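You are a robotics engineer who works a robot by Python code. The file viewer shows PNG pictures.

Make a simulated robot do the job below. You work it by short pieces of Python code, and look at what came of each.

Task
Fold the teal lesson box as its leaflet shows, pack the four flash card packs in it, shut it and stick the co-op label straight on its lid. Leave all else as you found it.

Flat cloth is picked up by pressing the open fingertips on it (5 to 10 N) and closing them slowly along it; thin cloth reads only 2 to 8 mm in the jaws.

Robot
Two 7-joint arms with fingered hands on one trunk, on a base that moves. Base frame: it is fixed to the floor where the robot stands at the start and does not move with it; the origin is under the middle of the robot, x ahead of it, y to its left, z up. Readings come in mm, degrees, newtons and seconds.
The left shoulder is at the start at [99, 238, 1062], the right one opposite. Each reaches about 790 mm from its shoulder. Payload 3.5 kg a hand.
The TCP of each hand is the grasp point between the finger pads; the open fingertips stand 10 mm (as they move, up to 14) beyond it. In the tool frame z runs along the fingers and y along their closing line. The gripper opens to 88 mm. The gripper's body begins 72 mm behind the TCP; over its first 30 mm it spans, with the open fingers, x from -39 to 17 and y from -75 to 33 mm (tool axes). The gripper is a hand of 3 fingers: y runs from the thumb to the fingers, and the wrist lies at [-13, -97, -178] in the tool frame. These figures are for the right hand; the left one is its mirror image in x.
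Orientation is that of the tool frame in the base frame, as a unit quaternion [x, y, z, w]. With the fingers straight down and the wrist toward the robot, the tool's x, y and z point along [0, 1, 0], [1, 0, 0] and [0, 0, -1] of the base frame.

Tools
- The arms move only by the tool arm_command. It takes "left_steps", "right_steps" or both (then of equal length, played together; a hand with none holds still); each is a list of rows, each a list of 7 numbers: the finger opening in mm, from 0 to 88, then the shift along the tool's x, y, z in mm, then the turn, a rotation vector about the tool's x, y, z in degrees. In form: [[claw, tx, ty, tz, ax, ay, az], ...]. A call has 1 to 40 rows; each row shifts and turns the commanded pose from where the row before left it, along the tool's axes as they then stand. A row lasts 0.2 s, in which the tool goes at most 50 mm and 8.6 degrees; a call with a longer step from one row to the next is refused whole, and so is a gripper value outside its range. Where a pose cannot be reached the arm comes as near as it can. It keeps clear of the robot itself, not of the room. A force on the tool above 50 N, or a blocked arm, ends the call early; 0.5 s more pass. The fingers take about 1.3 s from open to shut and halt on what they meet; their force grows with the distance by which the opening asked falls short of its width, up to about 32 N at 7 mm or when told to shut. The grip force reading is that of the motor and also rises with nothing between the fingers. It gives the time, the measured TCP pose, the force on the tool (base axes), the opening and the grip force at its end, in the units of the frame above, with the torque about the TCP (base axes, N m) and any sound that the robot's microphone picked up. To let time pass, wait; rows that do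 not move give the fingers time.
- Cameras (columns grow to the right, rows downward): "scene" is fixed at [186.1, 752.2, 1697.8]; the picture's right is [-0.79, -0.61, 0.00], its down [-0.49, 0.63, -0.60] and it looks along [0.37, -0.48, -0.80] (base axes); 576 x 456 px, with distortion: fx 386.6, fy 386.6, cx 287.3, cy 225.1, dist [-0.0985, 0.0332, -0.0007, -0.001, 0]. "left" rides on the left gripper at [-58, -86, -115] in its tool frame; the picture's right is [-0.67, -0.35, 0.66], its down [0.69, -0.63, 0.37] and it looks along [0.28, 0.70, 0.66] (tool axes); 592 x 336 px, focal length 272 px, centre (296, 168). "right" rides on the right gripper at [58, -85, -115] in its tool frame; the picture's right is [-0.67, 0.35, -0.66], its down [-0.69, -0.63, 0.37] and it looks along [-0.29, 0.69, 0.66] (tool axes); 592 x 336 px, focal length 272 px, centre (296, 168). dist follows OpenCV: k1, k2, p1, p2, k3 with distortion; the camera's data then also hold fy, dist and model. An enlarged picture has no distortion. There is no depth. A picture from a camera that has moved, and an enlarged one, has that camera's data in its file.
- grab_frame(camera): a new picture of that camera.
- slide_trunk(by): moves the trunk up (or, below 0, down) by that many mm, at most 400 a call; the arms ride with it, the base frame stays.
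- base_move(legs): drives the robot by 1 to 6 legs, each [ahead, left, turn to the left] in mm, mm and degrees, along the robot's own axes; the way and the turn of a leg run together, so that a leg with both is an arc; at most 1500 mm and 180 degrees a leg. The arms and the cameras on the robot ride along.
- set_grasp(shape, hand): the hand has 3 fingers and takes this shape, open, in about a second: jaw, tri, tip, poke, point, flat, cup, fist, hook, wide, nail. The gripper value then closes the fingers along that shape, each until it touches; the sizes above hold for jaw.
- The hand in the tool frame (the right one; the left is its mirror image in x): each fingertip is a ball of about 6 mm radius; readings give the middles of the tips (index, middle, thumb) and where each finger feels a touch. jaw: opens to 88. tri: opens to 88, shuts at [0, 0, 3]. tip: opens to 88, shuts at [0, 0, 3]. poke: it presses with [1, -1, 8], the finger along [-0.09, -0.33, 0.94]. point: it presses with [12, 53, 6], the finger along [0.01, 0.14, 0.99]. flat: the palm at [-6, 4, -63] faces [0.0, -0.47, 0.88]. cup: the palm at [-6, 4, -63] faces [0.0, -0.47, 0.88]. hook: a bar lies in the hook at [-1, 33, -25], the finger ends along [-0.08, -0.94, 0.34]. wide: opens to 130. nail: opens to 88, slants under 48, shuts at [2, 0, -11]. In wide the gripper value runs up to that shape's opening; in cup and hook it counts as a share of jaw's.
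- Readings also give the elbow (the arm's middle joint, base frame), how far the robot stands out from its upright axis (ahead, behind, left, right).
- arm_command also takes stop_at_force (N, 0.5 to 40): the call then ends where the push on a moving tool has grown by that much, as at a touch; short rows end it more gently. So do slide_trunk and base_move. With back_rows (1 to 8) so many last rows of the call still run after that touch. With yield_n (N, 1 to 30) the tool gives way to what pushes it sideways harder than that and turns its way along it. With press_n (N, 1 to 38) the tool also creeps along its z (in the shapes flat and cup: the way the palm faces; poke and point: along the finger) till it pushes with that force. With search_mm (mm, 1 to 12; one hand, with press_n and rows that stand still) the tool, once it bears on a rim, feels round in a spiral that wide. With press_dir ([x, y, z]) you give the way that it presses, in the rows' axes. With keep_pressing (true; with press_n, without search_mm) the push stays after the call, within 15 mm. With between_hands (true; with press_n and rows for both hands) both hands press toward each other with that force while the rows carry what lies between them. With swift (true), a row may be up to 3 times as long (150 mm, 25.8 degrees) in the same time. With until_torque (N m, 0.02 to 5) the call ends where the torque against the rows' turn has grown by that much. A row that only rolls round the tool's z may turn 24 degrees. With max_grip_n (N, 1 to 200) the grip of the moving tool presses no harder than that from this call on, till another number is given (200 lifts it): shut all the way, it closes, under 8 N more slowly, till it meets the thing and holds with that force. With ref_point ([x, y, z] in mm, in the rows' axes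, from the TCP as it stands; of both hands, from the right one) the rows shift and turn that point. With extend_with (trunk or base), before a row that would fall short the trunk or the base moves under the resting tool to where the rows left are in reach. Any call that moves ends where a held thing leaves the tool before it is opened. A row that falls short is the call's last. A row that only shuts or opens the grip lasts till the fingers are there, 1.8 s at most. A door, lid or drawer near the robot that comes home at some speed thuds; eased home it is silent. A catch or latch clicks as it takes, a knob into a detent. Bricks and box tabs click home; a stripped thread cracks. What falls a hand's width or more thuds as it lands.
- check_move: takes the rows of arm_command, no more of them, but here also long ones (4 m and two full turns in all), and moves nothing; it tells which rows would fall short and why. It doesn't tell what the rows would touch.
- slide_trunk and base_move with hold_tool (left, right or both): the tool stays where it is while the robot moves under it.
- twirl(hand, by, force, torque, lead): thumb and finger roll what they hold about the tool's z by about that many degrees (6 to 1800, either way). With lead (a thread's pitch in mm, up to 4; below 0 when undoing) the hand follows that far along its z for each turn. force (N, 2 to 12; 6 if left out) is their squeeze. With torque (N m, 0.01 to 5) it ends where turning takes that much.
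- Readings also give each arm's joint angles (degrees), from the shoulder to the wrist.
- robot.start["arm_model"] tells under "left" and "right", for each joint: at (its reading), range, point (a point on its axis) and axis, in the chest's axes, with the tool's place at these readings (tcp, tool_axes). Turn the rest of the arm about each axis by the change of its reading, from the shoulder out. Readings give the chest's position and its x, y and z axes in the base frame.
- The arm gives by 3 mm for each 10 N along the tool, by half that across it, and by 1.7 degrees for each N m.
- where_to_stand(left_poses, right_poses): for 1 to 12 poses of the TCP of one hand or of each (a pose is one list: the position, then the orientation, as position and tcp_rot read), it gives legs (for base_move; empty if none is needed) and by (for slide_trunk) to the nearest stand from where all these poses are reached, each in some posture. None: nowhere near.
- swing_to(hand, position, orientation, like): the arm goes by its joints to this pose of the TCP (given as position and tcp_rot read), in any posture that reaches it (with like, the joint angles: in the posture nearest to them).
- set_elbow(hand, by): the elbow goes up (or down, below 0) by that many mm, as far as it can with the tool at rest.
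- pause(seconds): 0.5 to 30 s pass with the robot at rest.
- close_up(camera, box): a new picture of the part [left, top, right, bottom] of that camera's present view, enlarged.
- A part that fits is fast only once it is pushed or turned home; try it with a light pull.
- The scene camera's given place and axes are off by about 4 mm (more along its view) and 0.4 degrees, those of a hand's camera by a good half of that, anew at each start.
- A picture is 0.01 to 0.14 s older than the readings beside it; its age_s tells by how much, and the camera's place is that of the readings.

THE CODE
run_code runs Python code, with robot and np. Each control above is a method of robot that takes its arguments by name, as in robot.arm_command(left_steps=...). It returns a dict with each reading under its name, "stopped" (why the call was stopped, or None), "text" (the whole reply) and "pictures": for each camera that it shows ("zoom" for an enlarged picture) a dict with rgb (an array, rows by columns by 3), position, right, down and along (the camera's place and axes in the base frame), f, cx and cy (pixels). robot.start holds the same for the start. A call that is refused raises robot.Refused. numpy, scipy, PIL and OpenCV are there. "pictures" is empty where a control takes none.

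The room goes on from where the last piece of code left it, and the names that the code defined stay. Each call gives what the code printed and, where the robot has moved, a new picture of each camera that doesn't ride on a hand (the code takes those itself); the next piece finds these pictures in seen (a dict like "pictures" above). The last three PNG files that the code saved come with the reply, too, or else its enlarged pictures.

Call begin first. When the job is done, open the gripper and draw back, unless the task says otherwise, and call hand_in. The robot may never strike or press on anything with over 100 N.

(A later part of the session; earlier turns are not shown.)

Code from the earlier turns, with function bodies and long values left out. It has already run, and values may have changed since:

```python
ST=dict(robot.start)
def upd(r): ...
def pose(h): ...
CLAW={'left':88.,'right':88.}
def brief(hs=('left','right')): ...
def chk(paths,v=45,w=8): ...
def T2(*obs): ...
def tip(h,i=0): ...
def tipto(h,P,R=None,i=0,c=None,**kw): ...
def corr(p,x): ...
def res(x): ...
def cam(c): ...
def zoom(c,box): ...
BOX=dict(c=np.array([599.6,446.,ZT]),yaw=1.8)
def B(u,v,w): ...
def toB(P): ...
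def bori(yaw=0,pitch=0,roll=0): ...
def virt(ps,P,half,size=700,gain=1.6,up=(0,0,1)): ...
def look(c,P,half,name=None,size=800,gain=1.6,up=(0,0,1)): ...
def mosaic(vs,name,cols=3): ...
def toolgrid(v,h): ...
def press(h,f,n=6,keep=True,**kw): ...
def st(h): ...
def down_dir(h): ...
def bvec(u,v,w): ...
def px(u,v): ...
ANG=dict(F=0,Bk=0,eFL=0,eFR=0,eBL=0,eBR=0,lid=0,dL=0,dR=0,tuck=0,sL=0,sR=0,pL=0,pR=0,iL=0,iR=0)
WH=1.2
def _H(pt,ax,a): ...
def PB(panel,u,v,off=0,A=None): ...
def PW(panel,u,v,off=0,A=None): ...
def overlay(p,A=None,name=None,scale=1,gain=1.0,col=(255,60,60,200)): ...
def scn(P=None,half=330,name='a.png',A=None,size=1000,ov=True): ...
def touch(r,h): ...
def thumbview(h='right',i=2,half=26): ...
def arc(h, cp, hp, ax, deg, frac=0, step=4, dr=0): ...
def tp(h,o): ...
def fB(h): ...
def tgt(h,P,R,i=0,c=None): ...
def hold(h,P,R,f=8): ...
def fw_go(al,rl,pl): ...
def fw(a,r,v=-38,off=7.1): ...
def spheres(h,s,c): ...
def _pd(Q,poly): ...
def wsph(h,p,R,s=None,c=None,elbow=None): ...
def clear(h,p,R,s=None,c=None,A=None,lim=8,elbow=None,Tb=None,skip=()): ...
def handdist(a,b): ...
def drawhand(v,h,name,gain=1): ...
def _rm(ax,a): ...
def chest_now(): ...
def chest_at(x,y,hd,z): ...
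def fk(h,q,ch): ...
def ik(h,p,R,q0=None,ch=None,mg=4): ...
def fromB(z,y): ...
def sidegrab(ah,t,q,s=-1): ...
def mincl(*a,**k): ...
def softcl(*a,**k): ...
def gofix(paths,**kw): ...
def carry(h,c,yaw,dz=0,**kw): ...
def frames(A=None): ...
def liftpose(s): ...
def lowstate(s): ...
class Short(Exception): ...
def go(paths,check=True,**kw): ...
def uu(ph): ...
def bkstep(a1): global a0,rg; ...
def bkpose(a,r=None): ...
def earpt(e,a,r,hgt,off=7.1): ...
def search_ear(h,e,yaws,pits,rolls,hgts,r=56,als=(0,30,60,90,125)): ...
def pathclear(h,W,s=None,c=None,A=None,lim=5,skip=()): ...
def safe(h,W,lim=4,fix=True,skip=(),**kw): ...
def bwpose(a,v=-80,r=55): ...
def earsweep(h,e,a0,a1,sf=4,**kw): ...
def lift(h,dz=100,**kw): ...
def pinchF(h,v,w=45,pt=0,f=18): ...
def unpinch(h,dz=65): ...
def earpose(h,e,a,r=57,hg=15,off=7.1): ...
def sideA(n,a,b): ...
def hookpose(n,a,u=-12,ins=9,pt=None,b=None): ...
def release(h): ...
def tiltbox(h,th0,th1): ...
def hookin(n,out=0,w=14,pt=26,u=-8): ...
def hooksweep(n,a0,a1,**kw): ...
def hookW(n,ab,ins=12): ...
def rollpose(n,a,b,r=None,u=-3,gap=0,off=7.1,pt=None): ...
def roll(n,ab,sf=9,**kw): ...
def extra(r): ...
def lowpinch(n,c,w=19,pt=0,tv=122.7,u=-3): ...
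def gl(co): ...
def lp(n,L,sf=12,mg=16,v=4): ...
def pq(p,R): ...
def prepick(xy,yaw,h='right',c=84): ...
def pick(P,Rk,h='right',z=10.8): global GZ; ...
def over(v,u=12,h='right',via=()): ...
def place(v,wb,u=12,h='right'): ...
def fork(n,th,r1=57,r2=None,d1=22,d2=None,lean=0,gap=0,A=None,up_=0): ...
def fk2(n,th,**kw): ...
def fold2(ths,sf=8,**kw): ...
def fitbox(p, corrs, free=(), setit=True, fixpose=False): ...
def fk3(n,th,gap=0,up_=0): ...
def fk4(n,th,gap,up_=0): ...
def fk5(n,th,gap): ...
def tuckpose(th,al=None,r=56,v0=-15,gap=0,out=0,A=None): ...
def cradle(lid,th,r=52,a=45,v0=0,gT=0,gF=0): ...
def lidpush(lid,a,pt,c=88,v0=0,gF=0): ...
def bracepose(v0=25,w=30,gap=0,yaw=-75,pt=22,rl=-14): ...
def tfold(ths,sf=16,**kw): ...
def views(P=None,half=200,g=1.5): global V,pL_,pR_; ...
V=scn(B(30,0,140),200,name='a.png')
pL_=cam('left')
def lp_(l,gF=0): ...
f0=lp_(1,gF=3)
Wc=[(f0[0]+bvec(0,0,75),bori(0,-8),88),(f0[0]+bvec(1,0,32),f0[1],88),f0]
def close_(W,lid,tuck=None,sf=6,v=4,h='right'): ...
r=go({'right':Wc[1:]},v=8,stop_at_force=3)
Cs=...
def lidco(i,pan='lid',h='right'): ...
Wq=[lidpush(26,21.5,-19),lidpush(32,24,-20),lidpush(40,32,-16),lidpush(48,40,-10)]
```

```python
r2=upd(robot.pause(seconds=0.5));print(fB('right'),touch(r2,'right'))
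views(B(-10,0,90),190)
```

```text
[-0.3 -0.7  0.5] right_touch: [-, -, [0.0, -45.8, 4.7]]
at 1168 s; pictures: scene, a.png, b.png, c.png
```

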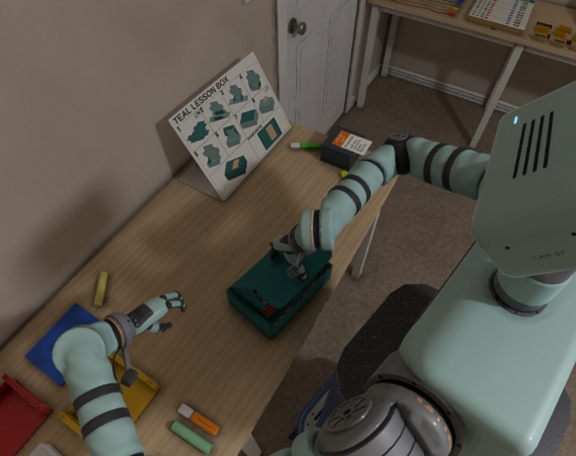

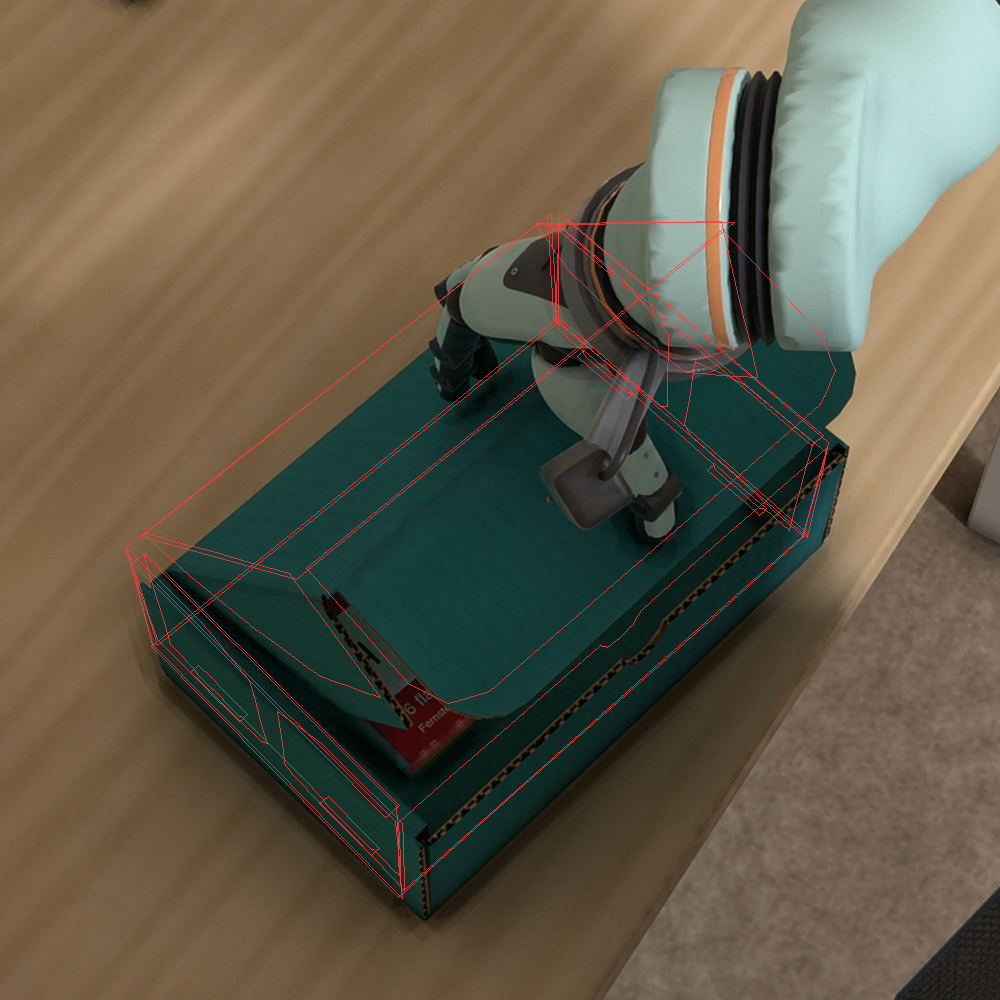

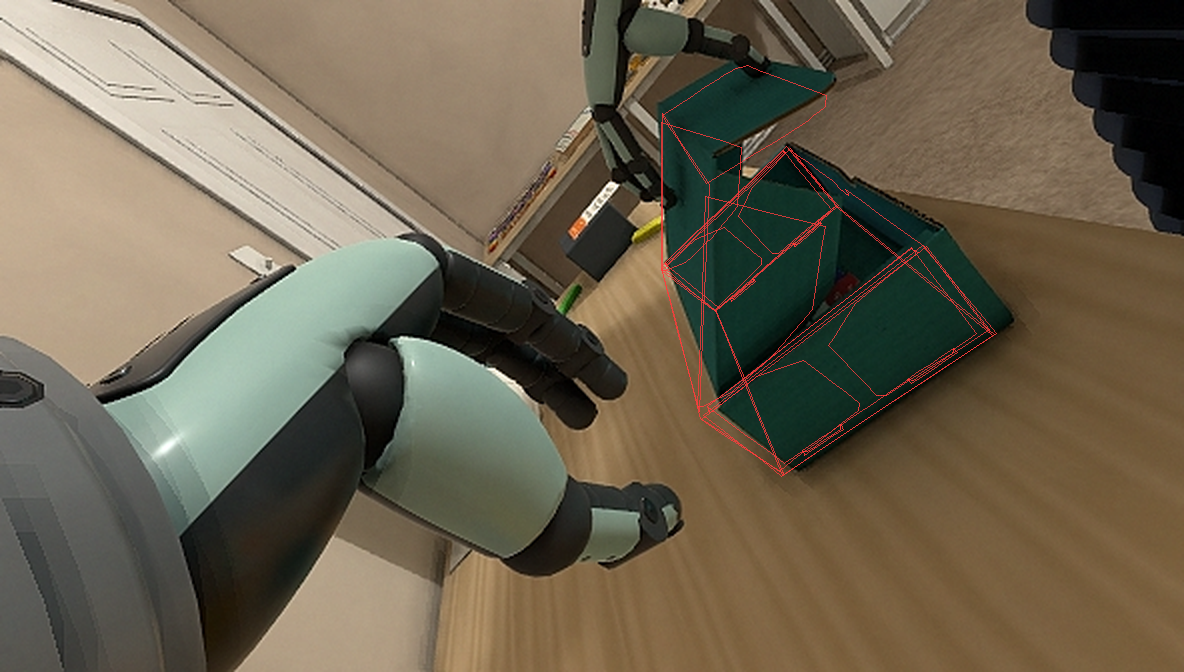

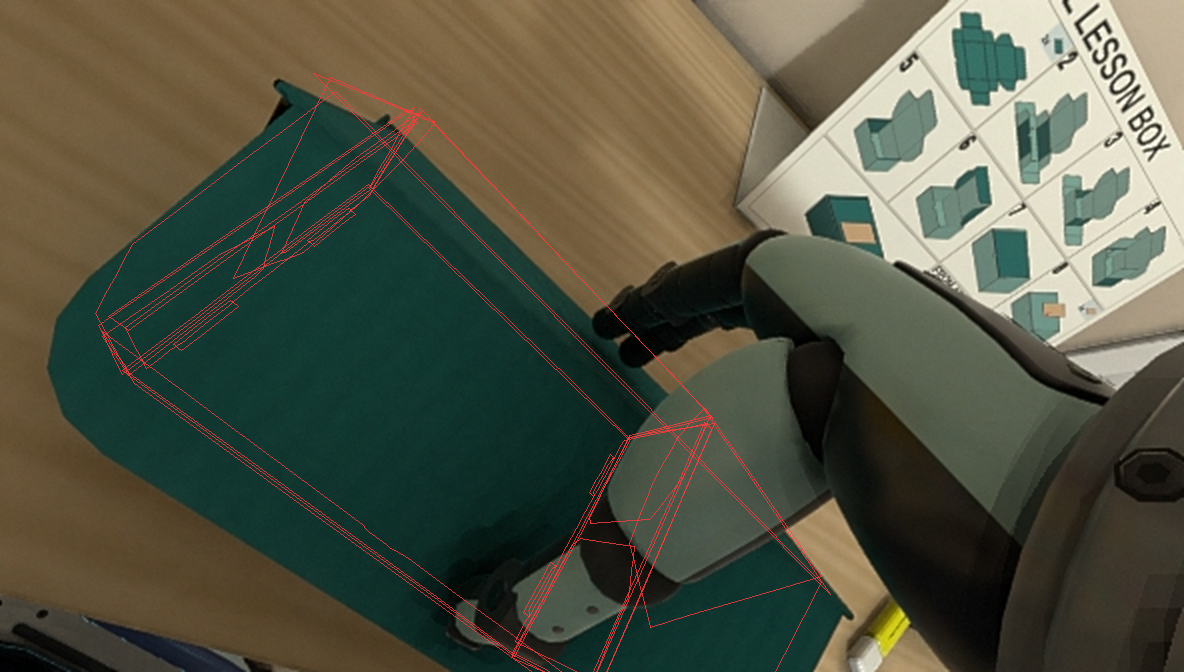

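```python
Cs=[('sL',-75.3,115.6,426,920,-1),('sR',-75.3,-115.6,824,541,-1),('sR',-75.3,-194.8,849,448,-1),('sL',75.3,194.8,141,585,-1),('F',-150.6,11,621,661,0),('F',-150.6,-11,668,622,0),('lid',296.1,105.3,320,594,0),('dL',266,172.6,408,725,0),('tuck',367.2,81,505,716,0),
    (pL_,'sL',-75.3,115.6,1014/2,321/2,-1),(pL_,'sL',-75.3,194.8,945/2,227/2,-1),(pL_,'lid',296.1,105.3,713/2,153/2,0),(pL_,'lid',296.1,-105.3,659/2,104/2,0)]
ANG.update(lid=44)
fitbox(V,Cs,free=('F','lid','tuck'),setit=True)
print([lidco(i) for i in (0,1)],lidco(2,'tuck'))
overlay(V,None,'a.png');overlay(pL_,None,'b.png',2,gain=1.5)
def brace2(gap,w=28,v0=10,c=70,rl=-22,pt=0,yaw=-93):
    Rb=bori(yaw,pt,rl);I=Rb.apply([-5,6+c/2,2.5]);T=Rb.apply([0,-7-c/2,2.5]);F=PW('Bk',74.2+w,v0,-7.1-gap)
    return (F-(I+T)/2,Rb,c)
for rl in (-18,-24):
    f_=brace2(0,rl=rl);print(toB(f_[0]),clear('left',f_[0],f_[1],'jaw',70,lim=7))
for bs in [(75,425,-5,1220),(110,420,-5,1170),(125,420,-5,1170),(110,420,-5,1130)]:
    ch=chest_at(*bs);print(bs);q=ST['right_joint angles']
    for f_ in [pose('right'),cradle(52,72),cradle(66,100),lidpush(94,30,0,c=40)]:
        q,e,E=ik('right',f_[0],f_[1],q0=q,ch=ch);print('  ',round(e,1),q.round().astype(int).tolist(),E.round())
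    f_=brace2(20);q,e,E=ik('left',f_[0],f_[1],q0=[45,55,-20,80,140,-100,-50],ch=ch);print('  L',round(e,1),q.round().astype(int).tolist(),E.round())
```

```text
pose [490.7 390.5 760.3] -4.8 {'F': 88.7, 'lid': 46.5, 'tuck': 75.0} res [ 0.   0.7  1.   0.5 -0.  -0.9  0.1 -1.1  1.3 -0.2 -1.3  0.3 -1.2 -0.4 -1.7 -3.3 -0.5 -2.4  3.1 -3.2  0.  -1.5  2.9  5.7  2.5  1.6]
[array([-46.5,   4. , -10.8]), array([-47. ,  -9.9, -10.4])] [ 53.7   2.4 -20.2]
[86.4  9.3 30.2] [(-4.5, 'idxT', 'Bk'), (-3.1, 'idxD', 'Bk'), (-1.6, 'idxM', 'Bk'), (1.5, 'idxP', 'Bk'), (4.7, 'idxP', 'lid'), (4.8, 'thbT', 'Bk'), (6.6, 'thbD', 'Bk')]
[86.5  9.3 29.9] [(-4.4, 'idxT', 'Bk'), (-2.4, 'idxD', 'Bk'), (-0.3, 'idxM', 'Bk'), (4.6, 'idxP', 'Bk'), (4.8, 'thbT', 'Bk')]
(75, 425, -5, 1220)
   0.0 [69, 28, -72, 115, 82, -121, 137] [ 382.  101. 1109.]
   0.0 [67, 28, -76, 118, 72, -122, 140] [ 376.  101. 1096.]
   0.0 [59, 22, -95, 117, 38, -136, 157] [ 351.  120. 1046.]
   0.0 [61, 25, -87, 116, 57, -118, 144] [ 358.  107. 1061.]
  L 25.1 [71, 4, -60, 11, 135, -87, -55] [ 414.  568. 1092.]
(110, 420, -5, 1170)
   0.0 [80, 30, -74, 124, 96, -126, 152] [ 440.  103. 1117.]
   0.0 [79, 29, -80, 128, 89, -129, 157] [ 439.  109. 1107.]
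   0.0 [55, 20, -89, 128, 53, -160, 165] [371. 121. 974.]
   0.0 [54, 22, -77, 126, 71, -144, 153] [373. 111. 980.]
  L 0.0 [63, 13, -45, 40, 121, -97, -32] [ 451.  622. 1019.]
(125, 420, -5, 1170)
   0.0 [82, 30, -76, 127, 98, -126, 156] [ 457.  106. 1124.]
   0.0 [82, 28, -82, 130, 91, -130, 162] [ 458.  115. 1116.]
   0.0 [48, 19, -86, 129, 45, -160, 158] [359. 121. 947.]
   0.0 [45, 19, -73, 128, 68, -153, 151] [351. 117. 942.]
  L 0.0 [60, 16, -46, 49, 120, -96, -28] [ 460.  641. 1008.]
(110, 420, -5, 1130)
   0.0 [92, 33, -74, 128, 106, -125, 157] [ 463.  107. 1126.]
   0.0 [93, 31, -80, 132, 99, -129, 164] [ 465.  117. 1122.]
   0.0 [43, 15, -75, 134, 38, -160, 141] [327. 136. 878.]
   0.0 [24, 1, -53, 131, 47, -160, 117] [239. 197. 835.]
  L 0.0 [64, 21, -46, 57, 124, -98, -20] [467. 657. 978.]
at 1168 s; pictures: a.png, b.png
```

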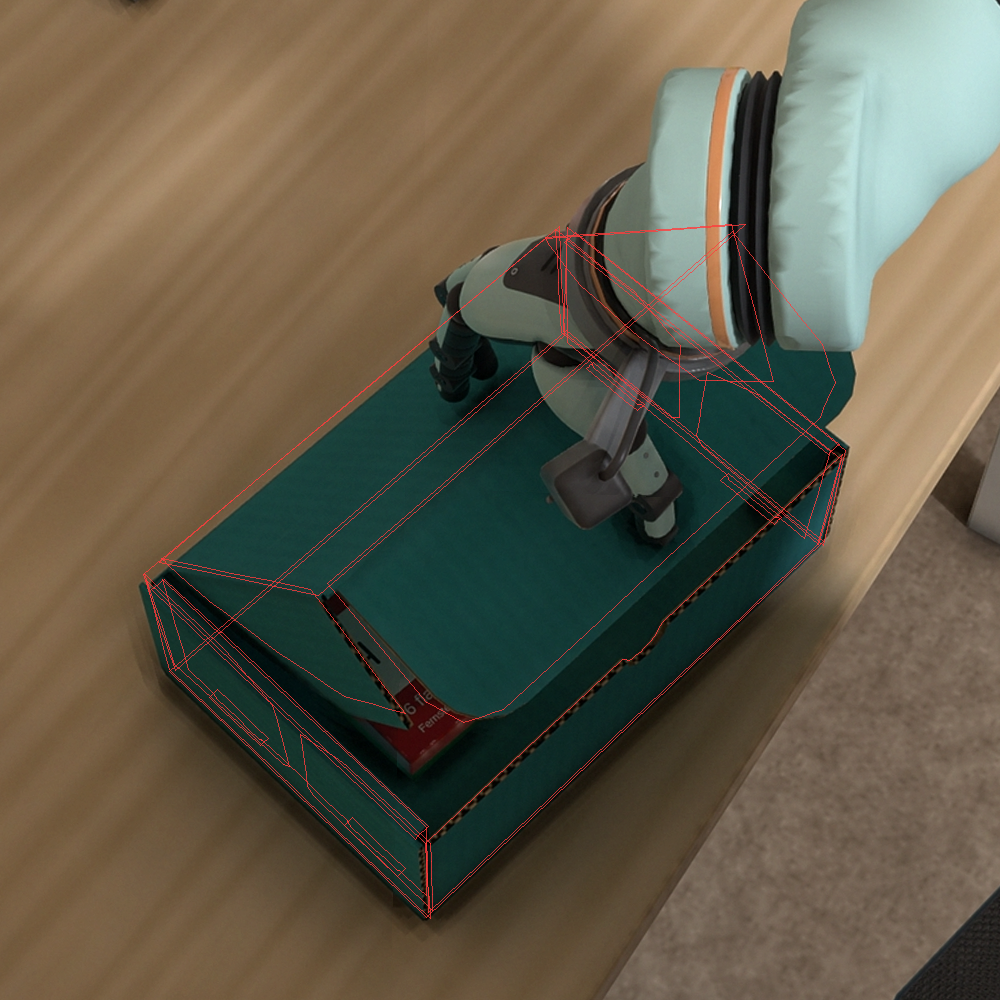

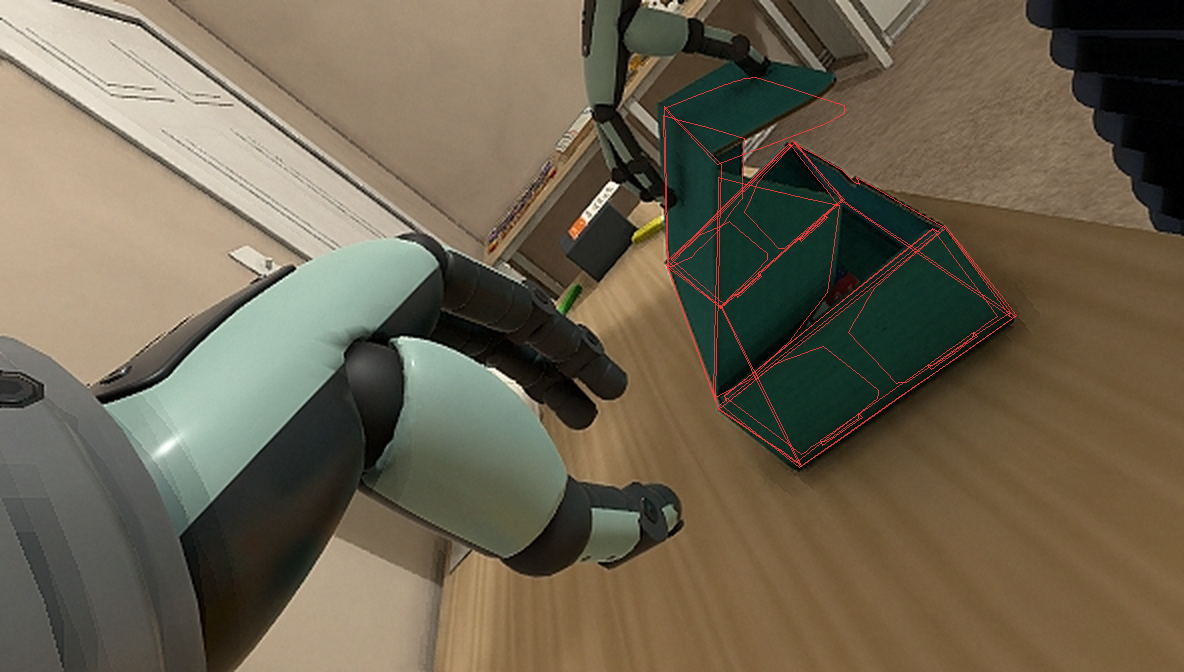

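```python
Cs+= [('lid',150.9,105.3,168,569,-1),(pL_,'tuck',361.5,94.5,836/2,78/2,0),(pL_,'tuck',361.5,-94.5,742/2,61/2,0)]
fitbox(V,Cs,free=('F','Bk','lid','tuck'),setit=True)
print([lidco(i) for i in (0,1)],lidco(2,'tuck'))
overlay(V,None,'a.png');overlay(pL_,None,'b.png',2,gain=1.5)
for yw in (-87,-84):
  for rl in (-18,):
    f_=brace2(0,rl=rl,yaw=yw);print(yw,toB(f_[0]),clear('left',f_[0],f_[1],'jaw',70,lim=7))
for l_ in (60,63,66,69):
    print(l_,[(t_,PB('tuck',367.2,0,-1.1,{'lid':l_,'tuck':t_})[[0,2]].round(1).tolist()) for t_ in (96,100,104,108)])
print(PB('F',-150.6,20,1.1))
for bs in [(90,420,-5,1200),(100,420,-5,1200),(100,400,-5,1200),(100,420,-12,1200)]:
    ch=chest_at(*bs);print(bs);q=ST['right_joint angles']
    for f_ in [cradle(52,72,a=50),cradle(62,104,a=62),lidpush(90,30,0,c=40)]:
        q,e,E=ik('right',f_[0],f_[1],q0=q,ch=ch);print('  ',round(e,1),q.round().astype(int).tolist(),E.round())
    f_=brace2(10,rl=-18,yaw=-86);q,e,E=ik('left',f_[0],f_[1],q0=[45,55,-20,80,140,-100,-50],ch=ch);print('  L',round(e,1),q.round().astype(int).tolist(),E.round())
```

```text
pose [491.8 391.2 760.3] -4.83 {'F': 87.9, 'Bk': 91.6, 'lid': 38.6, 'tuck': 69.7} res [-1.4  0.6 -0.4  0.4 -1.4 -1.  -1.2 -1.3  0.7  0.4 -1.8  0.9 -0.6 -0.4  0.9 -1.9  3.1 -3.3  2.5 -1.7 -0.6 -0.2  1.9  1.3  1.3 -3.3 -1.1  0.   1.9  3.3 -3.
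 -1.6]
[array([-50.4,   3.2, -11.6]), array([-51. , -10.7, -11.3])] [55.3  1.5 -8.5]
-87 [83.7  9.7 31. ] [(-0.1, 'idxT', 'Bk'), (0.5, 'thbT', 'Bk'), (1.9, 'idxD', 'Bk'), (3.1, 'thbD', 'Bk'), (3.8, 'idxM', 'Bk'), (4.6, 'thbM', 'Bk')]
-84 [83.7  9.8 31. ] [(-1.6, 'thbT', 'Bk'), (0.9, 'thbD', 'Bk'), (2.0, 'idxT', 'Bk'), (2.4, 'thbM', 'Bk'), (4.0, 'idxD', 'Bk'), (6.0, 'idxM', 'Bk')]
60 [(96, [-83.8, 81.6]), (100, [-79.2, 79.8]), (104, [-74.4, 78.3]), (108, [-69.6, 77.2])]
63 [(96, [-83.8, 73.4]), (100, [-79.1, 71.9]), (104, [-74.3, 70.6]), (108, [-69.4, 69.8])]
66 [(96, [-83.3, 65.3]), (100, [-78.5, 64.0]), (104, [-73.7, 63.0]), (108, [-68.8, 62.4])]
69 [(96, [-82.5, 57.2]), (100, [-77.6, 56.1]), (104, [-72.7, 55.4]), (108, [-67.7, 55.0])]
[-75.9  20.   77.6]
(90, 420, -5, 1200)
   0.0 [67, 26, -79, 124, 74, -132, 151] [ 391.  107. 1071.]
   0.0 [63, 22, -94, 121, 51, -139, 161] [ 379.  121. 1043.]
   0.0 [63, 24, -88, 120, 63, -126, 152] [ 379.  111. 1047.]
  L 0.0 [59, 14, -45, 43, 114, -86, -34] [ 420.  636. 1033.]
(100, 420, -5, 1200)
   0.0 [67, 25, -80, 125, 76, -135, 154] [ 402.  109. 1070.]
   0.0 [63, 21, -95, 122, 53, -143, 165] [ 388.  123. 1041.]
   0.0 [63, 23, -89, 122, 64, -128, 154] [ 388.  113. 1045.]
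  L 0.0 [57, 16, -45, 49, 113, -86, -31] [ 425.  648. 1026.]
(100, 400, -5, 1200)
   0.0 [68, 22, -80, 122, 77, -135, 156] [ 407.  110. 1072.]
   0.0 [65, 17, -95, 119, 56, -144, 167] [ 393.  125. 1043.]
   0.0 [64, 19, -89, 119, 66, -129, 156] [ 392.  114. 1044.]
  L 0.0 [55, 19, -45, 52, 114, -87, -31] [ 422.  645. 1022.]
(100, 420, -12, 1200)
   0.0 [68, 19, -79, 120, 72, -129, 145] [ 370.  104. 1067.]
   0.0 [66, 16, -95, 118, 47, -133, 155] [ 360.  116. 1045.]
   0.0 [65, 18, -89, 117, 61, -122, 146] [ 359.  108. 1047.]
  L 0.0 [49, 26, -43, 62, 112, -84, -25] [ 440.  672. 1011.]
at 1168 s; pictures: a.png, b.png
```

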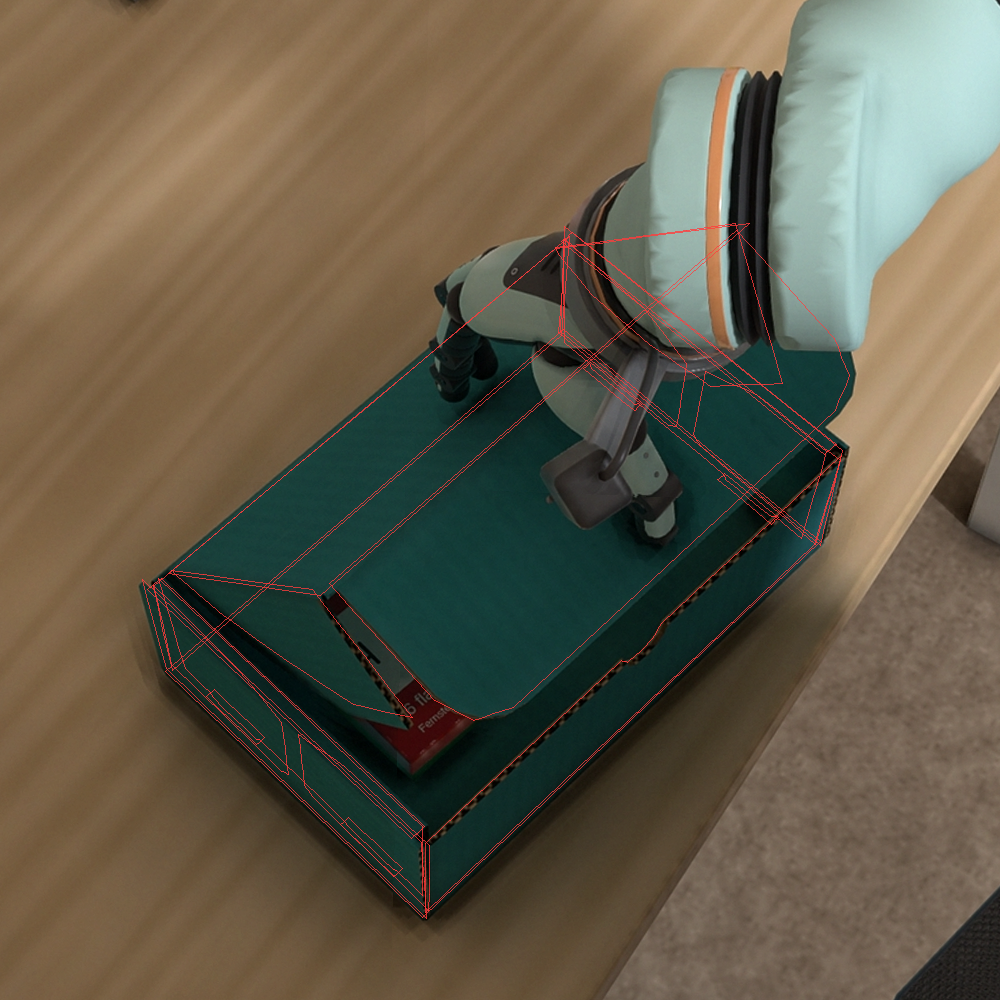

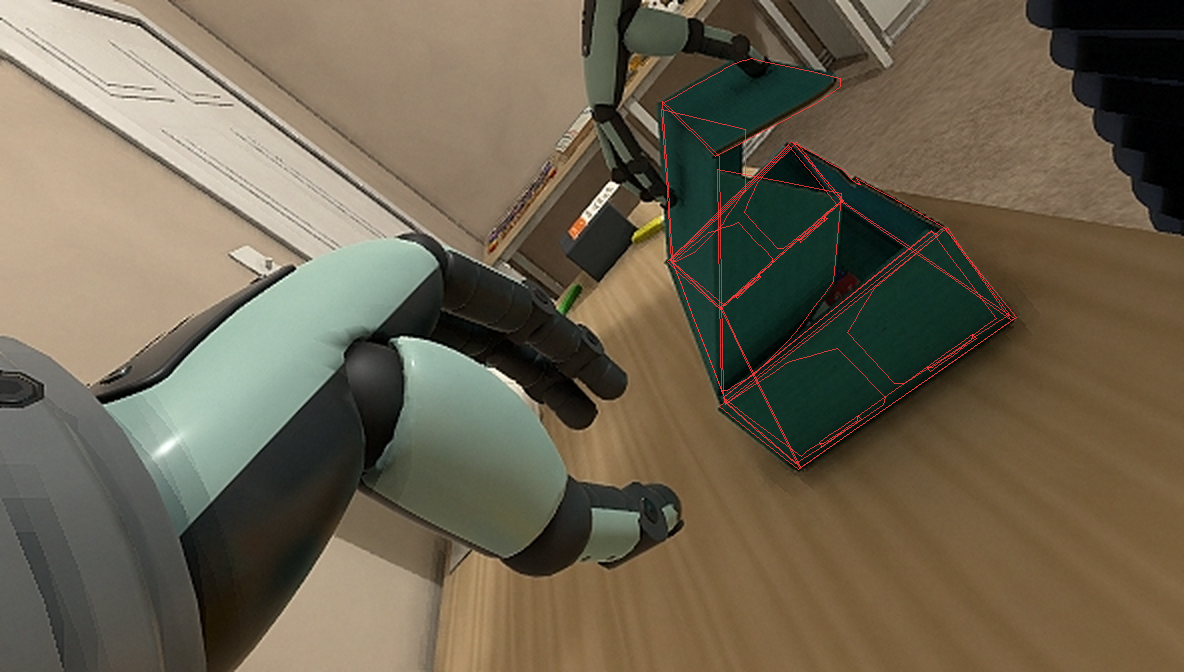

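```python
r=upd(robot.base_move(legs=[[12,0,-8]],hold_tool='both')); print(r['stopped'],ST['robot x, y, heading'],ST['chest position'])
r=upd(robot.slide_trunk(by=-20,hold_tool='both')); print(r['stopped'],ST['chest position']); brief(('left','right'))
fb=brace2(16,rl=-18,yaw=-86.5)
Wb=[(B(115,190,140),bori(-87,8,-10),70),(fb[0]+bvec(22,30,70),fb[1],70),(fb[0]+bvec(8,0,8),fb[1],70),fb]
print(pathclear('left',Wb,c=70,lim=6)); print(chk({'left':Wb})[:200])
print(handdist(('left',fb[0],fb[1],'jaw',70),('right',*lidpush(90,30,0,c=40)[:2],'jaw',40)))
views(B(-10,0,90),190)
```

```text
None [91.4, 425.2, -12.9] [81.7, 426.6, 1220.9]
None [85.7, 425.5, 1203.9]
left [562.5 644.9 962. ] y [-0.01, -0.93, 0.38] z [0.0, -0.38, -0.93] F [0.1, 0.0, 0.7] w 29.2 g 0.0 J [14, 68, -8, 96, 148, -82, -50] E [304, 901, 1092]
right [463.1 394.4 929.9] y [0.98, -0.11, -0.18] z [-0.18, 0.02, -0.98] F [1.2, 0.6, 0.8] w 74.7 g 0.1 J [72, 20, -71, 111, 84, -121, 133] E [361, 105, 1102]
[]
every row is in reach
left fingertips at the last pose, as now bent (base frame): [[586.0, 371.0, 788.0], [599.0, 371.0, 784.0], [592.0, 414.0, 788.0]]
(124.8, 'cam', 'idxP')
at 1176 s; pictures: scene, a.png, b.png, c.png
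```

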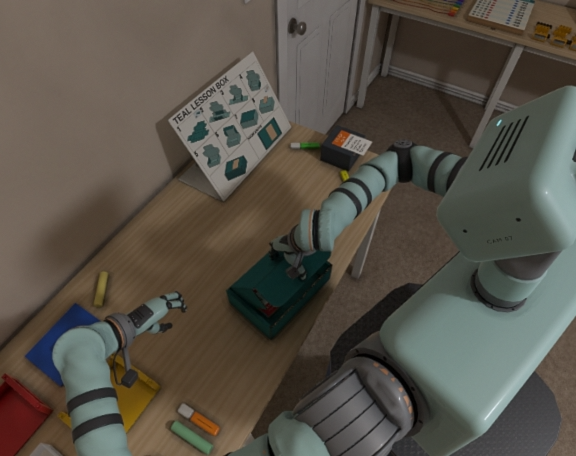

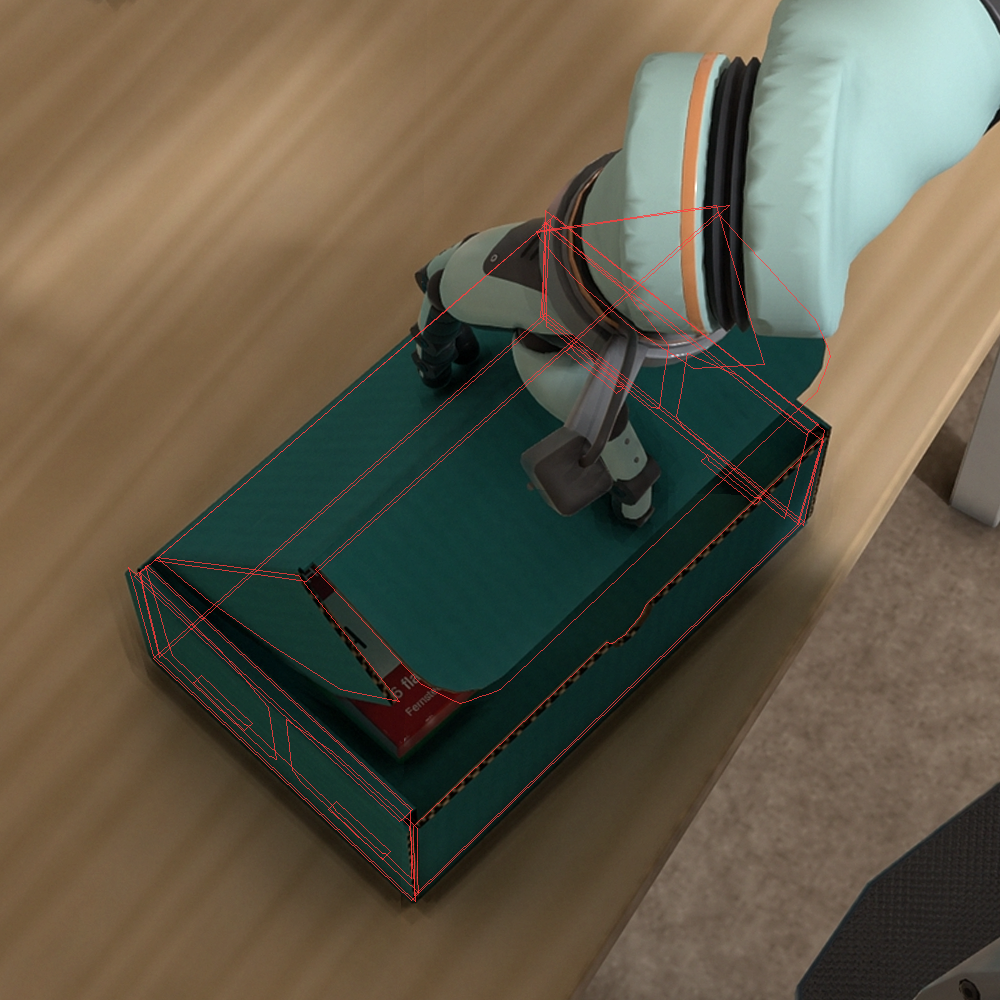

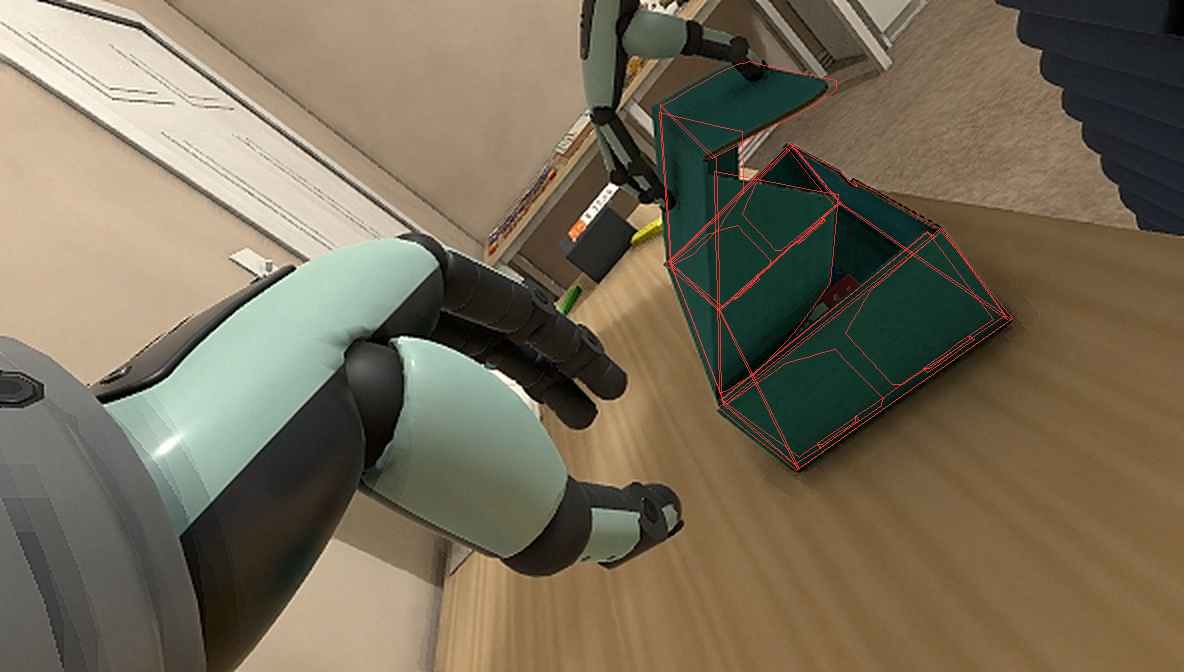

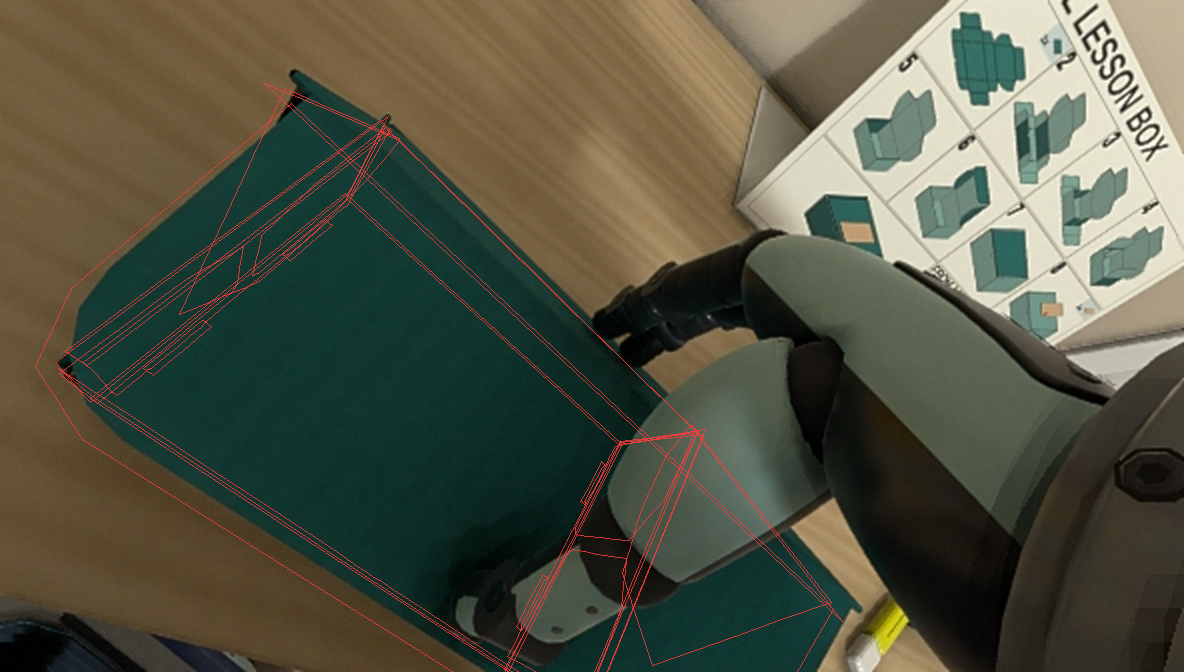

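```python
r2=upd(robot.pause(seconds=0.5));print(ST['right_fingertips'],ST['right_gripper_width'],ST['right_grasp_force'],touch(r2,'right'),fB('right'),CLAW)
gofix({'left':Wb[:3]},v=20); gofix({'left':Wb[3:]},v=6,stop_at_force=3)
r2=upd(robot.pause(seconds=0.5));print(ST['right_fingertips'],ST['right_gripper_width'],ST['right_grasp_force'],touch(r2,'right'),fB('right'))
print([toB(tip('left',i)) for i in range(3)])
views(B(-10,0,90),190)
```

```text
[[4.5, 49.6, 2.2], [-9.4, 50.2, 2.7], [-0.6, -44.7, 1.5]] 75.7 0.0 right_touch: [-, -, [0.9, -42.3, 5.4]] [0.  0.2 0.9] {'left': 30.0, 'right': 88.0}
left [600.6 390.6 799.4] y [-0.02, -1.0, 0.01] z [-0.31, 0.0, -0.95] F [0.6, 0.7, 0.4] w 71.6 g 0.0 J [54, 25, -46, 51, 118, -83, -32] E [442, 651, 1037]
left [591.7 393.9 791.6] y [-0.02, -1.0, -0.01] z [-0.3, 0.01, -0.95] F [-0.1, 0.1, -1.1] w 71.6 g 0.0 J [52, 25, -47, 54, 116, -82, -30] E [438, 657, 1034]
[[4.5, 49.6, 2.2], [-9.4, 50.2, 2.7], [0.9, -45.9, 0.7]] 74.6 0.1 right_touch: [-, -, [0.6, -42.4, 6.3]] [-0.  -0.3  0.8]
[array([ 95.6, -30.1,  28.8]), array([108.7, -29.6,  24.9]), array([96.3, 53.6, 28.3])]
at 1188 s; pictures: scene, a.png, b.png, c.png
```

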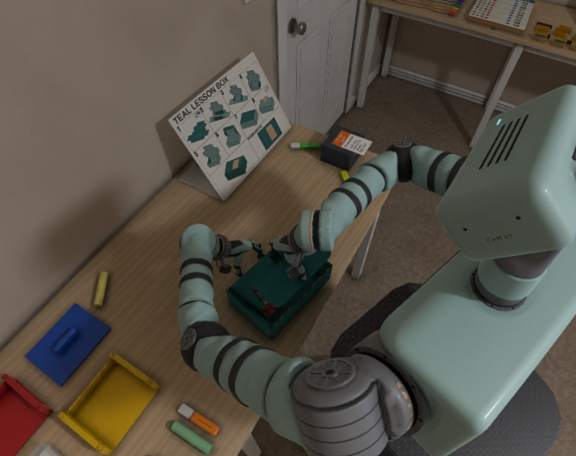

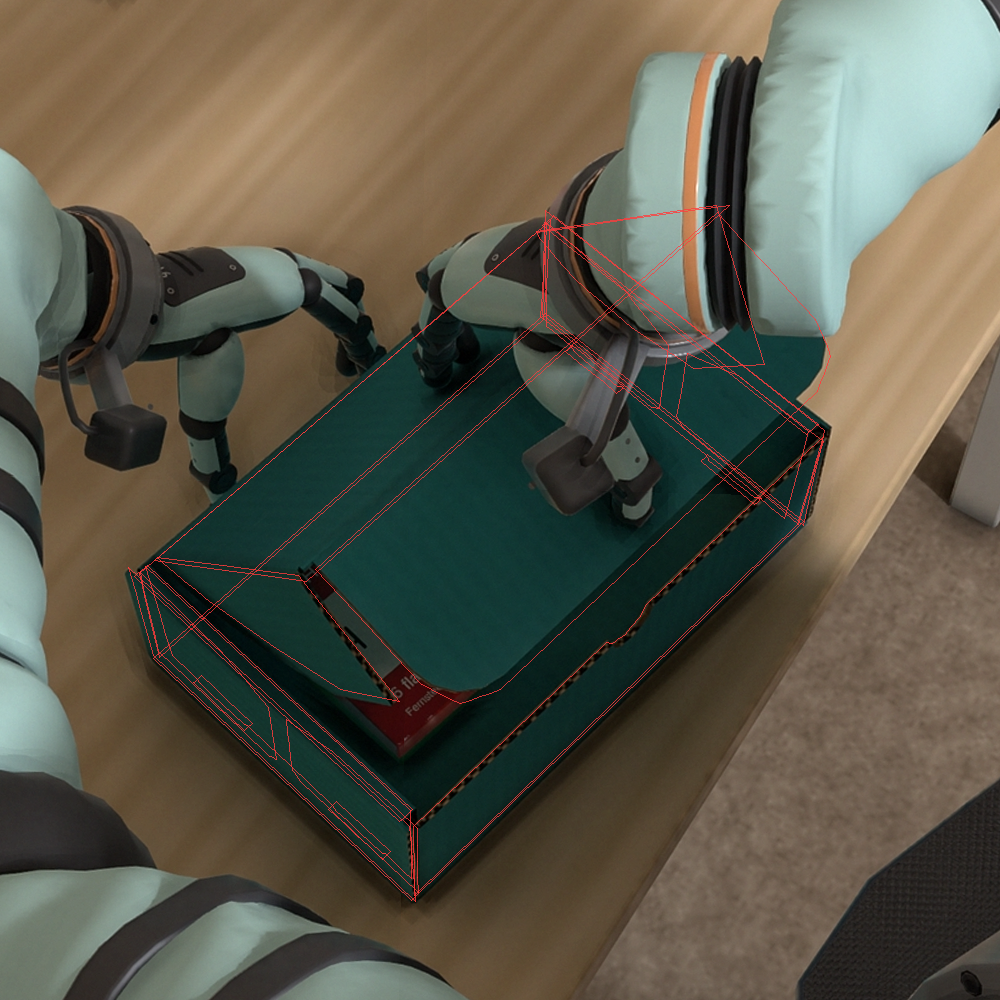

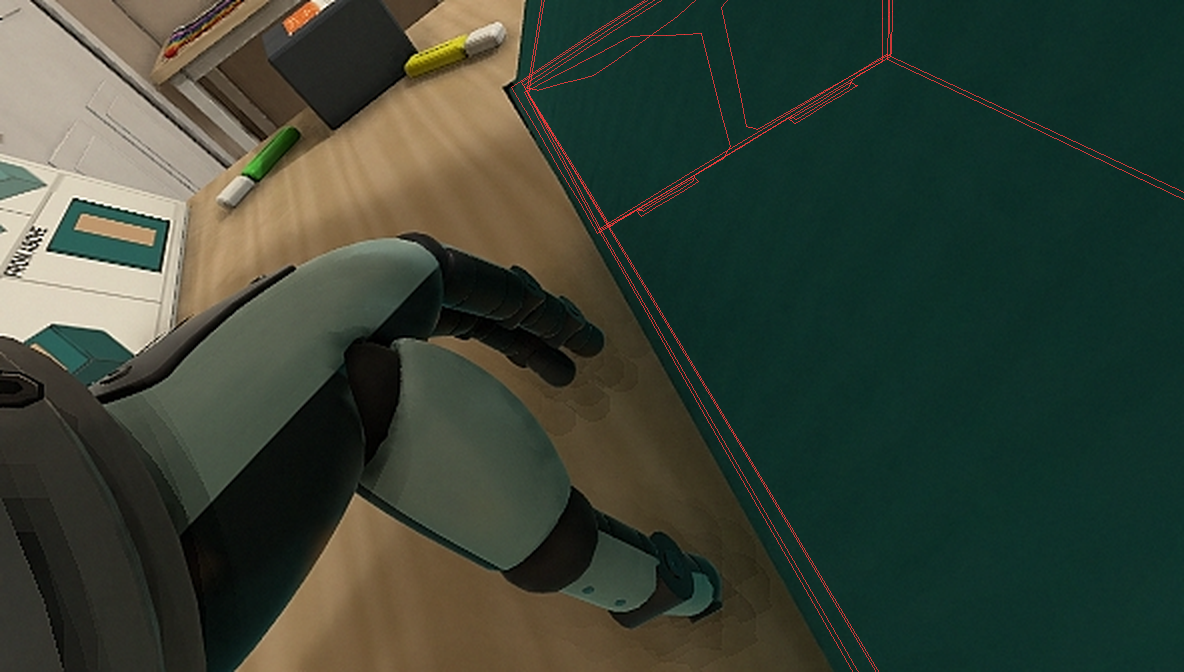

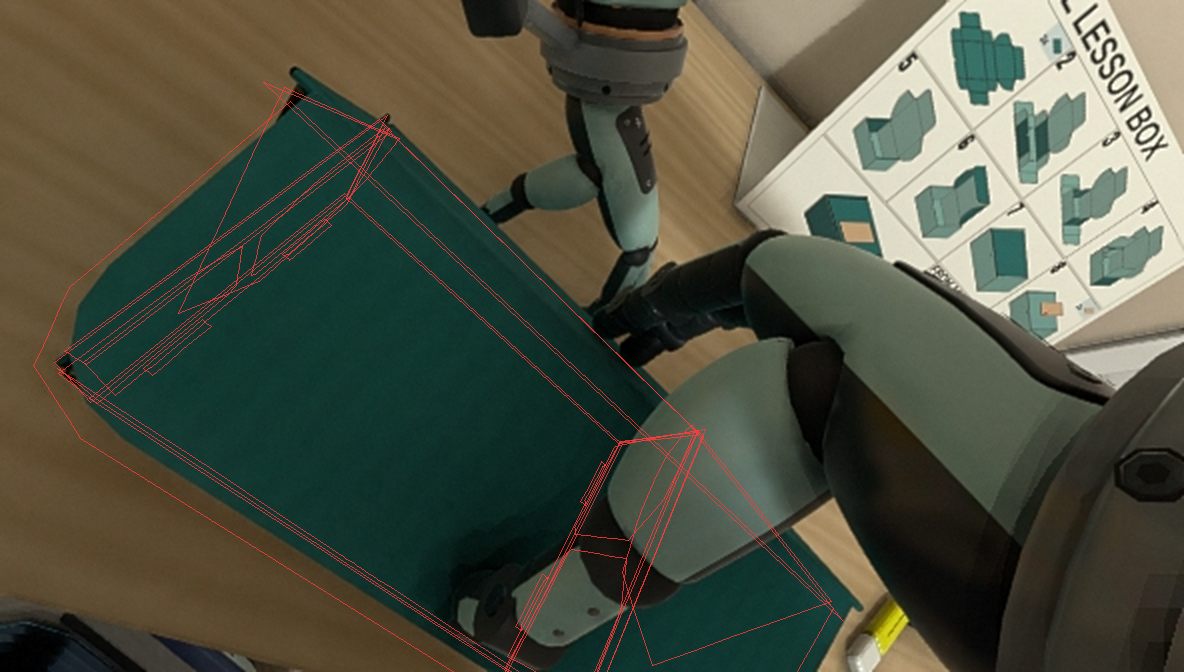

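```python
BOX['c']=B(14.4,0,0);ANG.update(Bk=90.5,F=88)
def crad(l,t,**kw): return cradle(l,t,r=53,a=np.interp(l,[40,58],[50,60]),**kw)
for l_,t_ in [(40,70),(45,78),(50,87),(54,96),(57,105),(63,106),(66,105)]:
    f_=crad(l_,t_);print(l_,t_,toB(f_[0]),round(f_[2]),round(np.degrees(np.arctan2(*f_[1].apply([0,1,0])[[2,0]]))),PB('tuck',367.2,0,-1.1,{'lid':l_,'tuck':t_}),clear('right',f_[0],f_[1],'jaw',f_[2],{'lid':l_,'tuck':t_},lim=6,skip=('lid','tuck')))
print(toB(pose('right')[0]))
close_([crad(40,70),crad(45,78),crad(50,87)],50,87,sf=7,v=3)
views(B(-10,0,70),170)
```

```text
40 70 [-26.8   0.  168. ] 80 -13 [-87.8   0.  164.4] []
45 78 [-32.   -0.  154.5] 79 -5 [-89.9   0.  141.3] []
50 87 [-35.    0.  140.7] 76 3 [-87.4   0.  118.6] []
54 96 [-35.2   0.  129.6] 72 10 [-80.6   0.  100.9] []
57 105 [-33.5   0.  121.3] 67 16 [-71.4   0.   88.4] []
63 106 [-36.8  -0.  109.6] 67 23 [-70.5   0.   73. ] []
66 105 [-38.7   0.  103.9] 68 25 [-71.2   0.   65.6] []
[-42.9   0.4 169.1]
50 87 R [-1.3 -0.3  1.5] L [-0.1 -0.2 -0.3] w 72.7 right_touch: [-, -, [-0.1, -39.5, 6.2]] None
at 1195 s; pictures: scene, a.png, b.png, c.png
```

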